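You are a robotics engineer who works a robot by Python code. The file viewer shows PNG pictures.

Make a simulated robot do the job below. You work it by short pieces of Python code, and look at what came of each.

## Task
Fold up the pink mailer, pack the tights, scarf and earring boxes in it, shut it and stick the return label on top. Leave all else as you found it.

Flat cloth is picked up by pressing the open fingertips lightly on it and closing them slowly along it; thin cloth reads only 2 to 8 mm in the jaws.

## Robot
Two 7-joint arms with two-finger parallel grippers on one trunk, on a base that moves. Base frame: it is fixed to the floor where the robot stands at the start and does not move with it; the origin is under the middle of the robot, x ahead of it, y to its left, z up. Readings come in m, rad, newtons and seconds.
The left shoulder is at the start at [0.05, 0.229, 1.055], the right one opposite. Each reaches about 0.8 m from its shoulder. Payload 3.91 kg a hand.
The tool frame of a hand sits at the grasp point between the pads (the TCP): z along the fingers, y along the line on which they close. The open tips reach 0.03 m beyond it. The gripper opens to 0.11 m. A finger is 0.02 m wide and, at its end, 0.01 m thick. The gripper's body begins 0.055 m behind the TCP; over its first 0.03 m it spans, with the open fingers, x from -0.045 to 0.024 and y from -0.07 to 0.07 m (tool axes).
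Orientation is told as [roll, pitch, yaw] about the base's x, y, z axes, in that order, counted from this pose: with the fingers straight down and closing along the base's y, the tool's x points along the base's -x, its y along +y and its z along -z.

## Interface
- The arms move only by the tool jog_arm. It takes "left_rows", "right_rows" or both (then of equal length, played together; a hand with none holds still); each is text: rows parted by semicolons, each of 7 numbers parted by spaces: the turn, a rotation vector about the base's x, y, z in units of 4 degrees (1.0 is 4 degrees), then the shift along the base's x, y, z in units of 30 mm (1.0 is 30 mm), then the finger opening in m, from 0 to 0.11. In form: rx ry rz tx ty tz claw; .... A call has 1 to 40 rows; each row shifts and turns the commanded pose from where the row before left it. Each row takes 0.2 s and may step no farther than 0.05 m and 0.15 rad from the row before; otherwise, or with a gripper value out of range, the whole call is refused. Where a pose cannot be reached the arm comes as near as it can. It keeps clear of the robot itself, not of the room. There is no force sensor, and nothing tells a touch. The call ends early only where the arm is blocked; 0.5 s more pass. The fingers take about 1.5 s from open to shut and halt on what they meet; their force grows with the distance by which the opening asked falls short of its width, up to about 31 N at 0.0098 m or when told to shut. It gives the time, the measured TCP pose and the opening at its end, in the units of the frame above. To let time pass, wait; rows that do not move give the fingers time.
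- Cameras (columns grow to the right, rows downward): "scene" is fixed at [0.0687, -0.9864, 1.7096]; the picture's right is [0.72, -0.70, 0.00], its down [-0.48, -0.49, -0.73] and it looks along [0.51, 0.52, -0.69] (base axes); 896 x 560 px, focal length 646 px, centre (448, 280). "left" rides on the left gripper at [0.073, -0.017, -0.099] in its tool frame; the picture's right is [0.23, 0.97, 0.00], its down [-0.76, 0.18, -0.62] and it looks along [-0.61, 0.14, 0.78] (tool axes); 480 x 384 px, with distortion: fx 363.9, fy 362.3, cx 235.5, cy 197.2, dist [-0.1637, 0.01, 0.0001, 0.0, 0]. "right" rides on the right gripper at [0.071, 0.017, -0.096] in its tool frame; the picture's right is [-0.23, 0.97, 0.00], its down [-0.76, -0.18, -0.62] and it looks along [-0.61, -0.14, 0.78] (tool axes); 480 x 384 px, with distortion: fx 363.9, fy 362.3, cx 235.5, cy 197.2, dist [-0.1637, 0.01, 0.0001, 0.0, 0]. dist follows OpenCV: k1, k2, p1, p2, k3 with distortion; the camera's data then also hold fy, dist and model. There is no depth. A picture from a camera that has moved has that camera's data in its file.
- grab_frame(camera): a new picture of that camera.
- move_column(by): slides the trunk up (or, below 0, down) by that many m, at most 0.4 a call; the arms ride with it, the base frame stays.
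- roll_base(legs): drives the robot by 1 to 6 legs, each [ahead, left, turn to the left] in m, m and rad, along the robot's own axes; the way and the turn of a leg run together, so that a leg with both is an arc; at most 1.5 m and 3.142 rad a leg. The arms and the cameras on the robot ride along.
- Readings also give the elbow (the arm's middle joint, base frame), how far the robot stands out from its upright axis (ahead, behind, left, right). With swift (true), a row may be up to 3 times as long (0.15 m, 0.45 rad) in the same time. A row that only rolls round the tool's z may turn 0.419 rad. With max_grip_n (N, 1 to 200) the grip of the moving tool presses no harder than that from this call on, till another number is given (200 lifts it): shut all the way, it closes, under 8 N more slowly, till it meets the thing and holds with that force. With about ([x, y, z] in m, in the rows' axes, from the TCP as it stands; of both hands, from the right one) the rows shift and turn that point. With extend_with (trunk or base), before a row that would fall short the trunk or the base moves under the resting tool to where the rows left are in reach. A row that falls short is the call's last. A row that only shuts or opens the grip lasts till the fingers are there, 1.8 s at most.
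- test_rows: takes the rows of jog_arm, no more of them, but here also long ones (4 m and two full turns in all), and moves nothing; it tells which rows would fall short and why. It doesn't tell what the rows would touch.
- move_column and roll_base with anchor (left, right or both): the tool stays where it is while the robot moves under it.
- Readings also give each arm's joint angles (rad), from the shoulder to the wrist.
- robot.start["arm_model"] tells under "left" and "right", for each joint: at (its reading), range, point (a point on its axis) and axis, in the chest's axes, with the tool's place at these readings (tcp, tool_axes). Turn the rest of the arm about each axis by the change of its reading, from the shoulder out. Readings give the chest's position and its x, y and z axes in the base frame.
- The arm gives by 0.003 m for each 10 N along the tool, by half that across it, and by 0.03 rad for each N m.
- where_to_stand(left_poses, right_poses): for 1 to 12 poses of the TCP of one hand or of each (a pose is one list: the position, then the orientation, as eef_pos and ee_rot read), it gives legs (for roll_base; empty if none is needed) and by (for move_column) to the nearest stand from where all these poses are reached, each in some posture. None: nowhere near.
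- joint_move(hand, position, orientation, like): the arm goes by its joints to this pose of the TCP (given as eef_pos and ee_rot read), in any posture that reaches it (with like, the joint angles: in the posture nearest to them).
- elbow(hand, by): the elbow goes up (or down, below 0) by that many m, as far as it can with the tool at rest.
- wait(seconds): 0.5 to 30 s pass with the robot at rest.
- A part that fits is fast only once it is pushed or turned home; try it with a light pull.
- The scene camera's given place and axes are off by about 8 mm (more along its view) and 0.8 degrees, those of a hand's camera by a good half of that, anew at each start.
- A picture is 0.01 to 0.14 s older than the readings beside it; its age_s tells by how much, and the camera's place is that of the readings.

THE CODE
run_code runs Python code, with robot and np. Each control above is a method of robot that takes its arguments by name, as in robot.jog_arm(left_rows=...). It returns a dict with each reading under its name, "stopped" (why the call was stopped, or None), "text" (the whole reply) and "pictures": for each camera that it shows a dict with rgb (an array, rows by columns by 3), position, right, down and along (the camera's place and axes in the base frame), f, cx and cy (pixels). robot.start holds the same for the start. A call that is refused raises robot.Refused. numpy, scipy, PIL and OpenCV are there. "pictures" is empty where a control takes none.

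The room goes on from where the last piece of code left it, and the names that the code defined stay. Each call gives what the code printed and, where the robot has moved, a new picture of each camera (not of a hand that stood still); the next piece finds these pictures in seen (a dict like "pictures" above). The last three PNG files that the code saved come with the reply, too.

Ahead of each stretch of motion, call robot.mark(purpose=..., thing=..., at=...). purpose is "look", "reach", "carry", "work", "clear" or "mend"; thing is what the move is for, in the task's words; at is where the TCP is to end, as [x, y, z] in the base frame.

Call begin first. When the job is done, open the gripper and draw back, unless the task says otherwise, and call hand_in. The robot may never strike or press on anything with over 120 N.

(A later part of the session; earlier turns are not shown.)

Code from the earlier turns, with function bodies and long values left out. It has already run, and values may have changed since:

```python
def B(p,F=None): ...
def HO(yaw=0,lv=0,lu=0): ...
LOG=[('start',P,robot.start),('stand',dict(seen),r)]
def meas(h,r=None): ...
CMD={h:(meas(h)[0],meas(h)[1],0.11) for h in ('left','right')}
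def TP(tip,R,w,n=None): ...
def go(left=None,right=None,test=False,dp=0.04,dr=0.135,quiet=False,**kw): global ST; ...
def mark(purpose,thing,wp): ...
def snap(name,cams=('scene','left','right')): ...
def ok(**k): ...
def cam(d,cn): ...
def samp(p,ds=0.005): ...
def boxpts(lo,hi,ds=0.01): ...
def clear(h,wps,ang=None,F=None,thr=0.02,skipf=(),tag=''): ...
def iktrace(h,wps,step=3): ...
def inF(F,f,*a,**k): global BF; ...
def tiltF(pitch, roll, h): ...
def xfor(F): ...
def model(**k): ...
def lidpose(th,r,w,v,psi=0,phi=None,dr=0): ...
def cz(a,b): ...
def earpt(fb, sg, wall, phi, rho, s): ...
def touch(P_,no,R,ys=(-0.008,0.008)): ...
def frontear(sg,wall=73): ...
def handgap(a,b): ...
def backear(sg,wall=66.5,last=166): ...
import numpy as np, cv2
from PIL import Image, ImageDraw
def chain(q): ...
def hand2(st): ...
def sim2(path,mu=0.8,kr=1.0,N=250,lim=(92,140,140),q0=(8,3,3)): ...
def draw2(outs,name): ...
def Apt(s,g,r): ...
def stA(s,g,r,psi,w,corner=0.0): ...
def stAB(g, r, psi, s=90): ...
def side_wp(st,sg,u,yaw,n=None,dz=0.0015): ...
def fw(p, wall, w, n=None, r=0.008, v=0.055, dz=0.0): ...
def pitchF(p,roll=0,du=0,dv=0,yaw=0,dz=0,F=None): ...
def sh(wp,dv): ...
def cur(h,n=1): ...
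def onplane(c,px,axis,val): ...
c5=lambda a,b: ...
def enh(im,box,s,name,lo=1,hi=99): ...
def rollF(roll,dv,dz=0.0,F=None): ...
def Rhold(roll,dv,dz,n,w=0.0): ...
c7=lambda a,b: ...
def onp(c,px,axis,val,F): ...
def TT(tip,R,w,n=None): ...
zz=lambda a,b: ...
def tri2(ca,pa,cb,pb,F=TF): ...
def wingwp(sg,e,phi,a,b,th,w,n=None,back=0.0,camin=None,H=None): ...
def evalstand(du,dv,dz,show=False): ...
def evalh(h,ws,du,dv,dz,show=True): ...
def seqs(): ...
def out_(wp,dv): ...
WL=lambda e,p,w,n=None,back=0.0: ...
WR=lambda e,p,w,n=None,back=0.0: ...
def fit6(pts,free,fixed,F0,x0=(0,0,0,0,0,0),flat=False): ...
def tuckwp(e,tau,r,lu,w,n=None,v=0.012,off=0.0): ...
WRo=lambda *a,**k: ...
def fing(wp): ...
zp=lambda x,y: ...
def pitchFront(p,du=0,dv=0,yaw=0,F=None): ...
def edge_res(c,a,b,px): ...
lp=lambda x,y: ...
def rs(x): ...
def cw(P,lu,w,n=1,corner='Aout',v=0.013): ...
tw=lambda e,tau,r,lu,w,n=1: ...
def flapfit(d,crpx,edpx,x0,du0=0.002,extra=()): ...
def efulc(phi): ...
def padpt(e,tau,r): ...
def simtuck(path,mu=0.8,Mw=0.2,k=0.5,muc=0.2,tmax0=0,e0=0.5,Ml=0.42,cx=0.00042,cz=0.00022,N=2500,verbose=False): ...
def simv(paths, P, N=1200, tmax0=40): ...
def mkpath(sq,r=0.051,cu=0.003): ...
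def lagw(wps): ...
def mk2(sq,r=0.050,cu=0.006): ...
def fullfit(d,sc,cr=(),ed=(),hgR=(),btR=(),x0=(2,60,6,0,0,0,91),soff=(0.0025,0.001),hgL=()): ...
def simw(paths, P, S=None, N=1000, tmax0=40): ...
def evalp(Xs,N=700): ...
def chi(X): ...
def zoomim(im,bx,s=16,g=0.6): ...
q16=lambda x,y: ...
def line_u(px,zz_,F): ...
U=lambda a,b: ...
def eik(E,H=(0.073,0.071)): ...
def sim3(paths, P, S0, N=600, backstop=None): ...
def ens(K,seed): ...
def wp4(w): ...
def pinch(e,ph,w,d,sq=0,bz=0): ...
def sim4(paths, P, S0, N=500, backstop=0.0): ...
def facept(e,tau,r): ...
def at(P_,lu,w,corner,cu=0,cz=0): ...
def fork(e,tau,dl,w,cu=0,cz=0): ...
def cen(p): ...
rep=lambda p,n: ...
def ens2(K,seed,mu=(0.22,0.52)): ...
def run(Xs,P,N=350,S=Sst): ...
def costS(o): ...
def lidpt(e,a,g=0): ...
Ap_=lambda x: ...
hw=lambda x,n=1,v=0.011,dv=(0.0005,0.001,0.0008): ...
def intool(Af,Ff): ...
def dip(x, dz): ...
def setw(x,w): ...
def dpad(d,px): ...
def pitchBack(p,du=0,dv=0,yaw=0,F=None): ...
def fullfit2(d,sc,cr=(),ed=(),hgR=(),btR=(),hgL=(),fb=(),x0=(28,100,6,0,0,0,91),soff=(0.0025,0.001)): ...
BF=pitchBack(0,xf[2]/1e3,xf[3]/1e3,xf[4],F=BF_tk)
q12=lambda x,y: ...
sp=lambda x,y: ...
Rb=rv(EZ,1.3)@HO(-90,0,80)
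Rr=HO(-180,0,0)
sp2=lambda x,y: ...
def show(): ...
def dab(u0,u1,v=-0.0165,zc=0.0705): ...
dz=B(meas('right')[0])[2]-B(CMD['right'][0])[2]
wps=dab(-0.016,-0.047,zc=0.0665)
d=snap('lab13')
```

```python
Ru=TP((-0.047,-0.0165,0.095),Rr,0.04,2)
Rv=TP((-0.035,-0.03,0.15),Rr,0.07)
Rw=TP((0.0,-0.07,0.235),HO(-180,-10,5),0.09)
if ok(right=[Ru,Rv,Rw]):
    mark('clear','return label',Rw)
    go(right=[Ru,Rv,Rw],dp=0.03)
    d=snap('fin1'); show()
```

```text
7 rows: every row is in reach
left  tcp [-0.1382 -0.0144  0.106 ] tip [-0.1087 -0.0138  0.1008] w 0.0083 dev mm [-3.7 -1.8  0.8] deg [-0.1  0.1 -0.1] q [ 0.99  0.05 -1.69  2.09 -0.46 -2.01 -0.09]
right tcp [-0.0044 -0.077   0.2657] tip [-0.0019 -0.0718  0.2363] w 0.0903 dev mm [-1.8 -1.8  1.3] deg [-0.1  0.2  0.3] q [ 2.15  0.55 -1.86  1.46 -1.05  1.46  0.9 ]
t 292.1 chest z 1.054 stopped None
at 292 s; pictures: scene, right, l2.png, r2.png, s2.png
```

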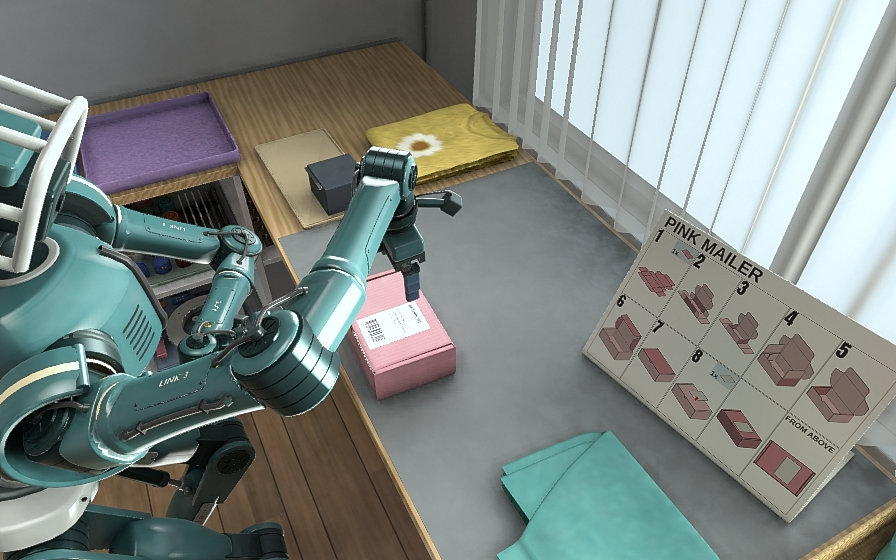

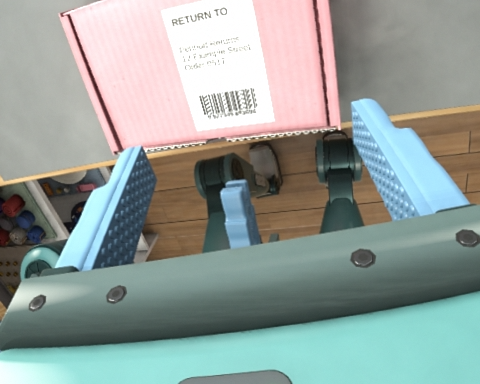

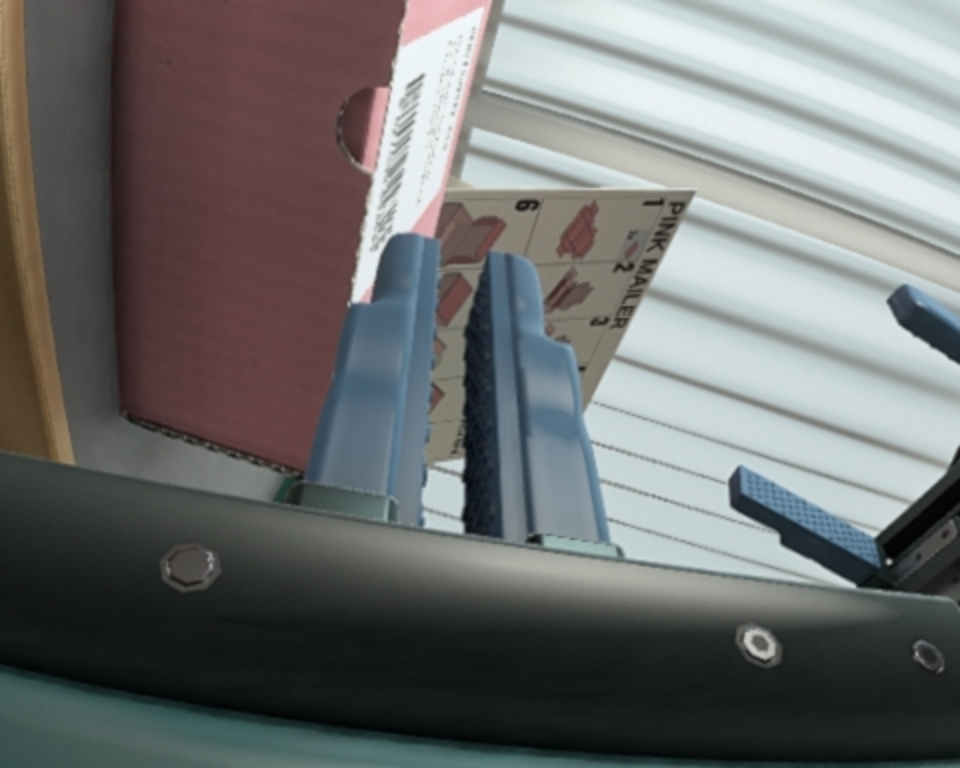

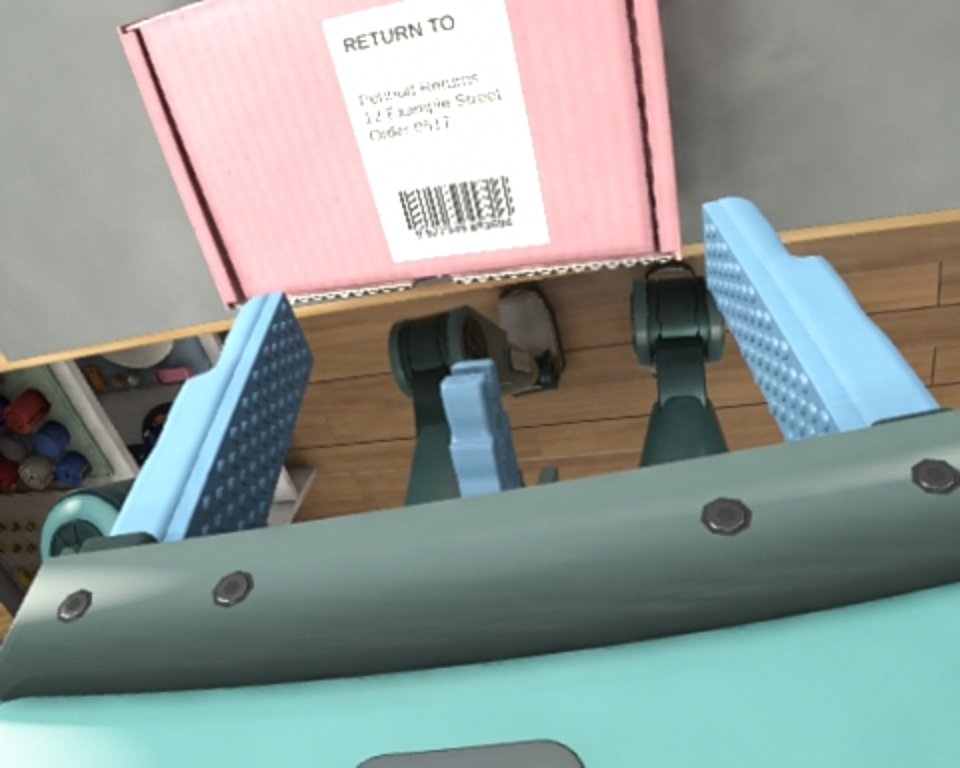

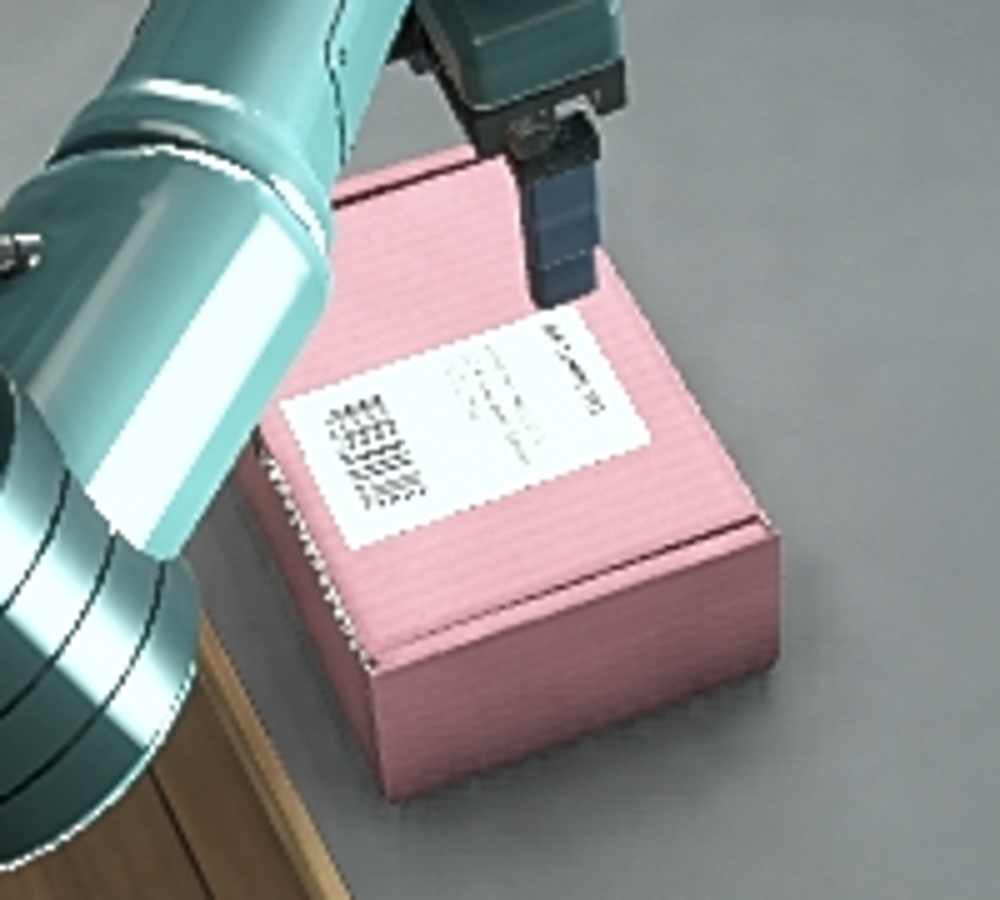

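```python
Lg=TP((-0.118,0.03,0.135),Rb,0.04)
Lh=TP((-0.125,0.17,0.19),HO(-90,0,75),0.09)
iktrace('left',[Lg,Lh],2); clear('left',[Lg,Lh],thr=0.05); print(handgap(Lg,CMD['right']))
if ok(left=[Lg,Lh],dp=0.035):
    mark('clear','pink mailer',Lh)
    go(left=[Lg,Lh],dp=0.035)
    d=snap('fin2')
    a=LOG[0][1]['scene']['rgb']; b=d['scene']['rgb']
    Image.fromarray(np.vstack([a,b])).save('cmp.png')
    enh(b,(300,240,500,420),5,'s2.png',0,100)
```

```text
0 err 0.000 marg 0.02 [ 0.91  0.11 -1.59  2.19 -0.54 -1.99 -0.24] elbow [-0.24  0.28  0.08]
2 err 0.000 marg 0.09 [ 0.73  0.24 -1.37  2.41 -0.62 -1.92 -0.51] elbow [-0.28  0.32  0.05]
3 err 0.006 marg 0.00 [ 0.65  0.31 -1.22  2.51 -0.57 -1.88 -0.62] elbow [-0.3   0.34  0.04]
4 err 0.053 marg 0.00 [ 0.58  0.39 -1.06  2.51 -0.47 -1.85 -0.71] elbow [-0.32  0.36  0.03]
5 err 0.097 marg 0.00 [ 0.53  0.48 -0.86  2.51 -0.3  -1.83 -0.77] elbow [-0.34  0.39  0.04]
 left 6 rows; 
(np.float64(0.136), 'tip+1', 'tip-1')
7 rows: left hand would fall short: row 5, 6, 7 (row 5: joint 4 at its end (1 is at the shoulder); short by 0.021 m and 0.017 rad; the last pose is in reach with the trunk moved by 0.15 m; with extend_with the robot looks for a place from which the rows are in reach)
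at 292 s; pictures: scene
```

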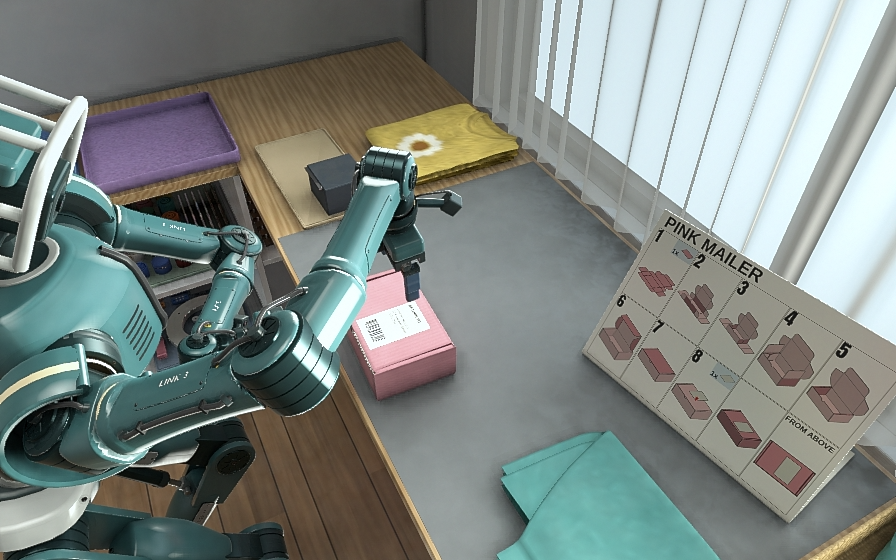

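```python
for Lg,Lh in [(TP((-0.108,0.02,0.135),HO(-90,0,74),0.04),TP((-0.085,0.17,0.19),HO(-90,0,45),0.09)),
              (TP((-0.108,0.02,0.135),HO(-90,0,74),0.04),TP((-0.07,0.18,0.20),HO(-90,0,50),0.09)),
              (TP((-0.108,0.02,0.135),HO(-90,0,74),0.04),TP((-0.11,0.16,0.17),HO(-90,0,40),0.09))]:
    iktrace('left',[Lg,Lh],3); clear('left',[Lg,Lh],thr=0.05); print(handgap(Lh,CMD['right']))
    ok(left=[Lg,Lh],dp=0.035)
```

```text
0 err 0.000 marg 0.02 [ 0.93  0.1  -1.56  2.18 -0.45 -1.99 -0.24] elbow [-0.23  0.28  0.09]
3 err 0.013 marg 0.00 [ 0.77  0.17 -1.05  2.41 -0.18 -2.01 -0.65] elbow [-0.26  0.3   0.06]
4 err 0.040 marg 0.00 [ 0.79  0.19 -0.87  2.43  0.01 -2.01 -0.71] elbow [-0.26  0.31  0.07]
5 err 0.030 marg 0.00 [ 1.05  0.42 -0.89  2.42  0.49 -2.01 -0.43] elbow [-0.23  0.38  0.14]
6 err 0.000 marg 0.02 [ 1.22  0.6  -0.91  2.37  0.82 -1.98 -0.33] elbow [-0.24  0.43  0.19]
 left 7 rows; 
(np.float64(0.15), 'body', 'body')
7 rows: left hand would fall short: row 6, 7 (row 6: the arm would meet the robot's body; short by 0.03 m and 0.087 rad; another posture of the arm reaches the last pose; with extend_with the robot looks for a place from which the rows are in reach)
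0 err 0.000 marg 0.02 [ 0.93  0.1  -1.56  2.18 -0.45 -1.99 -0.24] elbow [-0.23  0.28  0.09]
3 err 0.002 marg 0.00 [ 0.81  0.22 -1.07  2.41 -0.17 -2.01 -0.6 ] elbow [-0.26  0.32  0.07]
4 err 0.018 marg 0.00 [ 0.83  0.27 -0.9   2.43  0.03 -2.01 -0.66] elbow [-0.25  0.33  0.08]
5 err 0.017 marg 0.00 [ 0.98  0.41 -0.83  2.42  0.36 -2.01 -0.55] elbow [-0.24  0.38  0.12]
6 err 0.000 marg 0.01 [ 1.1   0.57 -0.79  2.38  0.66 -1.99 -0.48] elbow [-0.25  0.42  0.16]
 left 7 rows; 
(np.float64(0.156), 'body', 'body')
8 rows: left hand would fall short: row 7, 8 (row 7: the arm would meet the robot's body; short by 0.012 m and 0.035 rad; another posture of the arm reaches the last pose; with extend_with the robot looks for a place from which the rows are in reach)
0 err 0.000 marg 0.02 [ 0.93  0.1  -1.56  2.18 -0.45 -1.99 -0.24] elbow [-0.23  0.28  0.09]
2 err 0.002 marg 0.00 [ 0.79  0.15 -1.24  2.35 -0.33 -2.01 -0.52] elbow [-0.26  0.29  0.06]
3 err 0.021 marg 0.00 [ 0.69  0.12 -1.02  2.41 -0.25 -2.01 -0.72] elbow [-0.28  0.28  0.04]
4 err 0.053 marg 0.00 [ 0.61  0.02 -0.79  2.44 -0.22 -2.01 -0.97] elbow [-0.29  0.25  0.03]
5 err 0.073 marg 0.00 [ 0.49 -0.29 -0.51  2.45 -0.45 -2.01 -1.47] elbow [-0.32  0.17  0.02]
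6 err 0.119 marg 0.00 [ 0.54 -0.4  -0.28  2.42 -0.73 -2.01 -1.93] elbow [-0.31  0.14  0.04]
 left 7 rows; 
(np.float64(0.15), 'body', 'body')
7 rows: left hand would fall short: row 5, 6, 7 (row 5: the arm would meet the robot's body; short by 0.01 m and 0.035 rad; another posture of the arm reaches the last pose; with extend_with the robot looks for a place from which the rows are in reach)
at 292 s; pictures: scene
```

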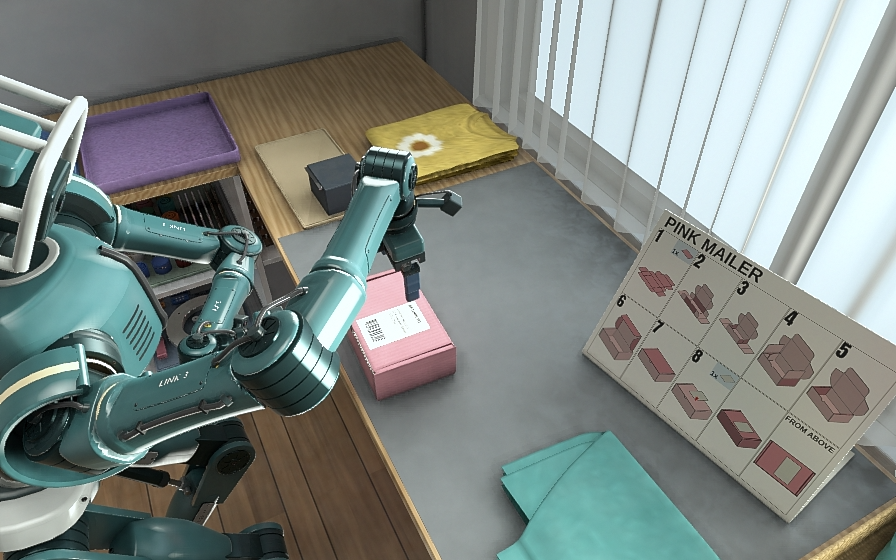

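```python
cands=[[TP((-0.095,0.01,0.135),HO(-90,0,82),0.04),TP((-0.05,0.13,0.17),HO(-90,0,85),0.07),TT((-0.075,0.16,0.19),HO(-90,0,85),0.09)],
       [TP((-0.095,0.01,0.135),HO(-90,0,82),0.04),TP((-0.05,0.11,0.18),HO(-90,0,88),0.07),TP((-0.03,0.20,0.20),HO(-90,0,90),0.09)]]
res=[]
for c in cands:
    iktrace('left',c,3); clear('left',c,thr=0.05); print([handgap(w,CMD['right']) for w in c])
    res.append(ok(left=c,dp=0.035))
print(res)
```

```text
0 err 0.000 marg 0.05 [ 0.94  0.1  -1.6   2.14 -0.52 -1.95 -0.2 ] elbow [-0.23  0.28  0.09]
3 err 0.000 marg 0.20 [ 0.78  0.33 -1.33  2.32 -0.57 -1.73 -0.42] elbow [-0.27  0.35  0.06]
6 err 0.000 marg 0.08 [ 0.7   0.65 -1.06  2.43 -0.4  -1.49 -0.43] elbow [-0.32  0.44  0.08]
9 err 0.000 marg 0.05 [ 0.62  1.04 -0.82  2.46 -0.18 -1.23 -0.3 ] elbow [-0.39  0.52  0.14]
 left 10 rows; 
[(np.float64(0.115), 'tip+1', 'tip-1'), (np.float64(0.146), 'tip+1', 'tip-1'), (np.float64(0.252), 'body', 'body')]
11 rows: every row is in reach
0 err 0.000 marg 0.05 [ 0.94  0.1  -1.6   2.14 -0.52 -1.95 -0.2 ] elbow [-0.23  0.28  0.09]
3 err 0.000 marg 0.20 [ 0.81  0.36 -1.32  2.32 -0.57 -1.7  -0.4 ] elbow [-0.27  0.36  0.07]
6 err 0.000 marg 0.09 [ 0.74  0.69 -1.08  2.42 -0.43 -1.43 -0.38] elbow [-0.32  0.45  0.09]
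7 err 0.000 marg 0.08 [ 0.72  0.8  -1.01  2.43 -0.37 -1.34 -0.34] elbow [-0.34  0.47  0.11]
 left 8 rows; 
[(np.float64(0.115), 'tip+1', 'tip-1'), (np.float64(0.125), 'tip+1', 'tip-1'), (np.float64(0.19), 'body', 'body')]
9 rows: every row is in reach
[True, True]
at 292 s; pictures: scene
```

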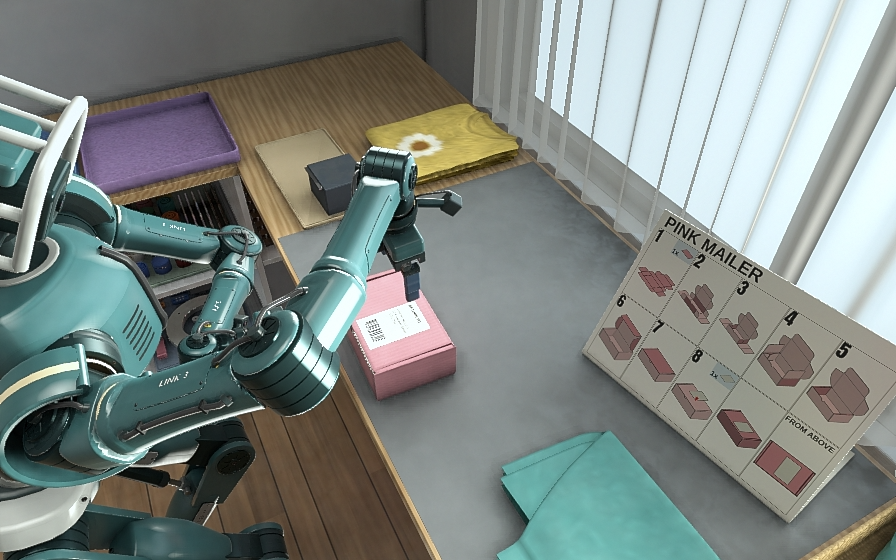

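```python
cs=cam(d,'scene')
e=[np.round(onp(cs,p,2,0.0,BF),3) for p in ((100,203),(238,172))]; print(e)
if min(x[1] for x in e)>0.6:
    c=cands[1]
    mark('clear','pink mailer',c[-1])
    go(left=c,dp=0.035)
    d=snap('fin2')
    a=LOG[0][1]['scene']['rgb']; b=d['scene']['rgb']
    Image.fromarray(np.vstack([a,b])).save('cmp.png')
    enh(b,(300,240,500,420),5,'s2.png',0,100)
```

```text
[array([-0.48 ,  0.709,  0.   ]), array([-0.152,  0.704, -0.   ])]
left  tcp [-0.0627  0.1999  0.1995] tip [-0.0327  0.1997  0.1994] w 0.0902 dev mm [-2.7 -0.1 -0.5] deg [-0.1  0.2 -0.3] q [ 0.91  0.87 -1.2   2.44 -0.35 -1.39 -0.21]
right tcp [-0.0043 -0.0771  0.2657] tip [-0.0019 -0.072   0.2363] w 0.0903 dev mm [-1.8 -1.9  1.3] deg [-0.2  0.2  0.2] q [ 2.15  0.55 -1.86  1.46 -1.05  1.47  0.9 ]
t 294.3 chest z 1.0518 stopped None
at 294 s; pictures: scene, left, cmp.png, s2.png
```

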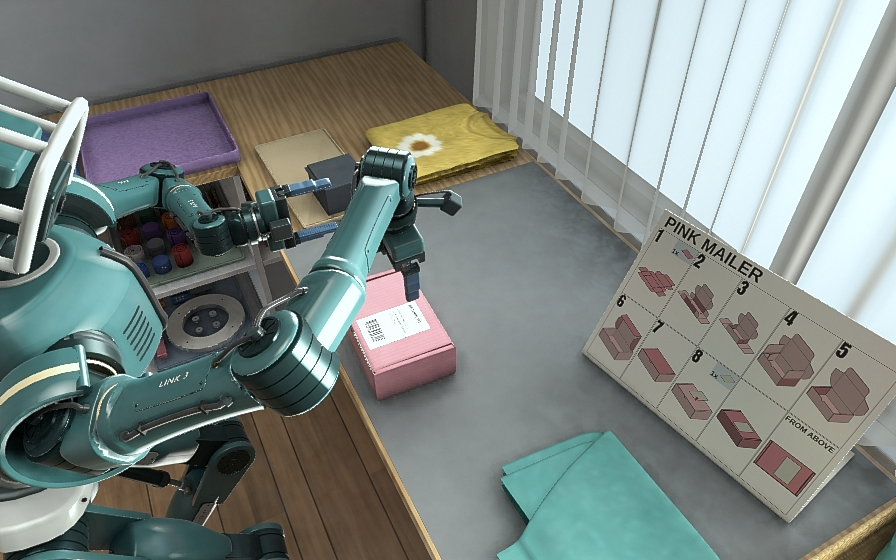

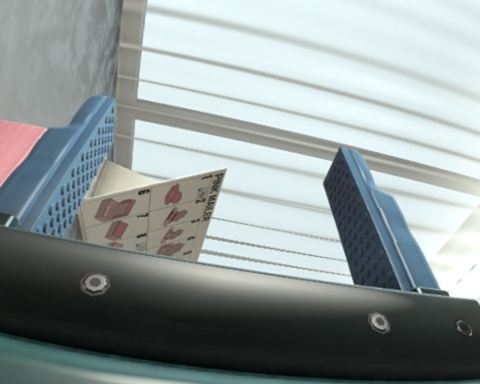

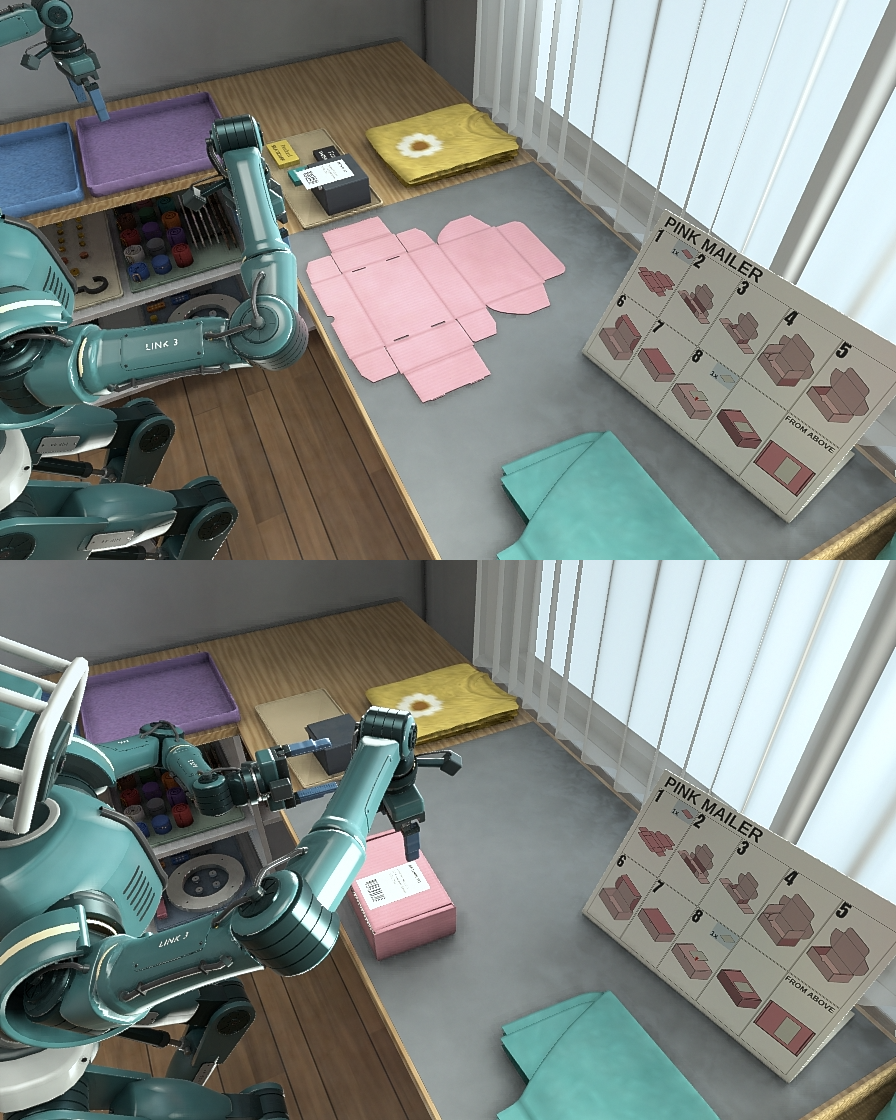

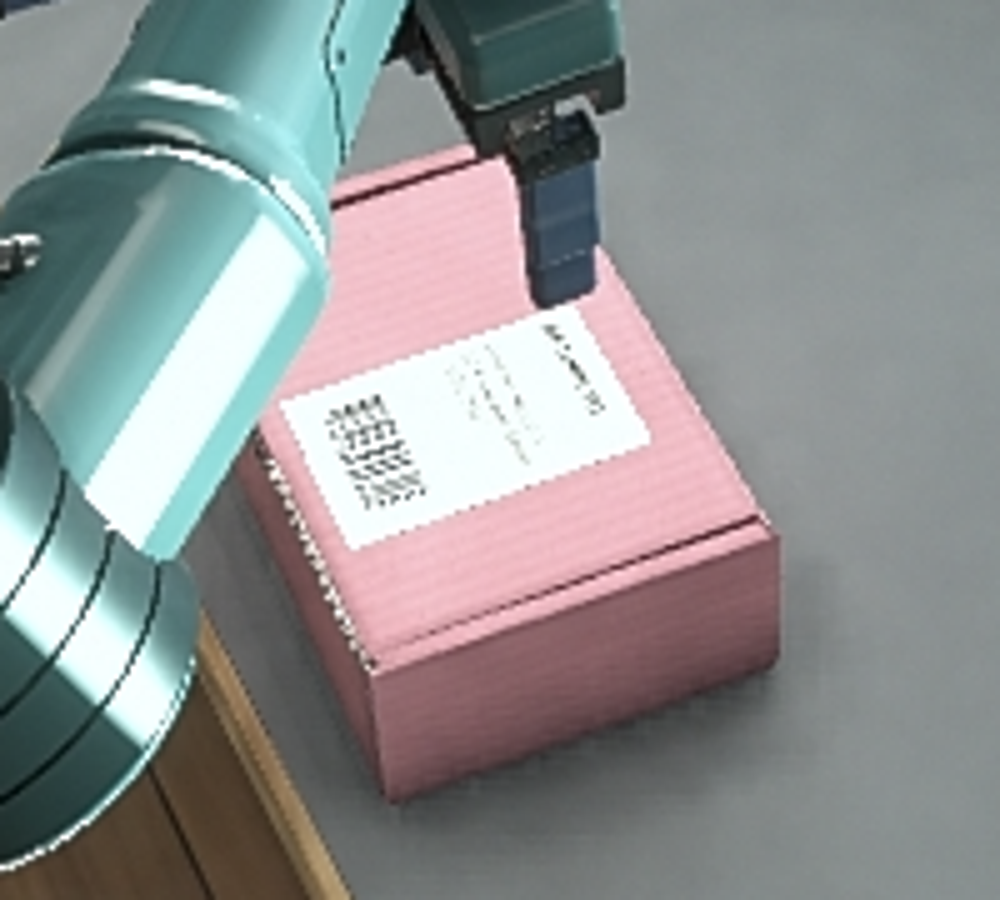

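Request:
hand_in()

```text
Handed in.
```

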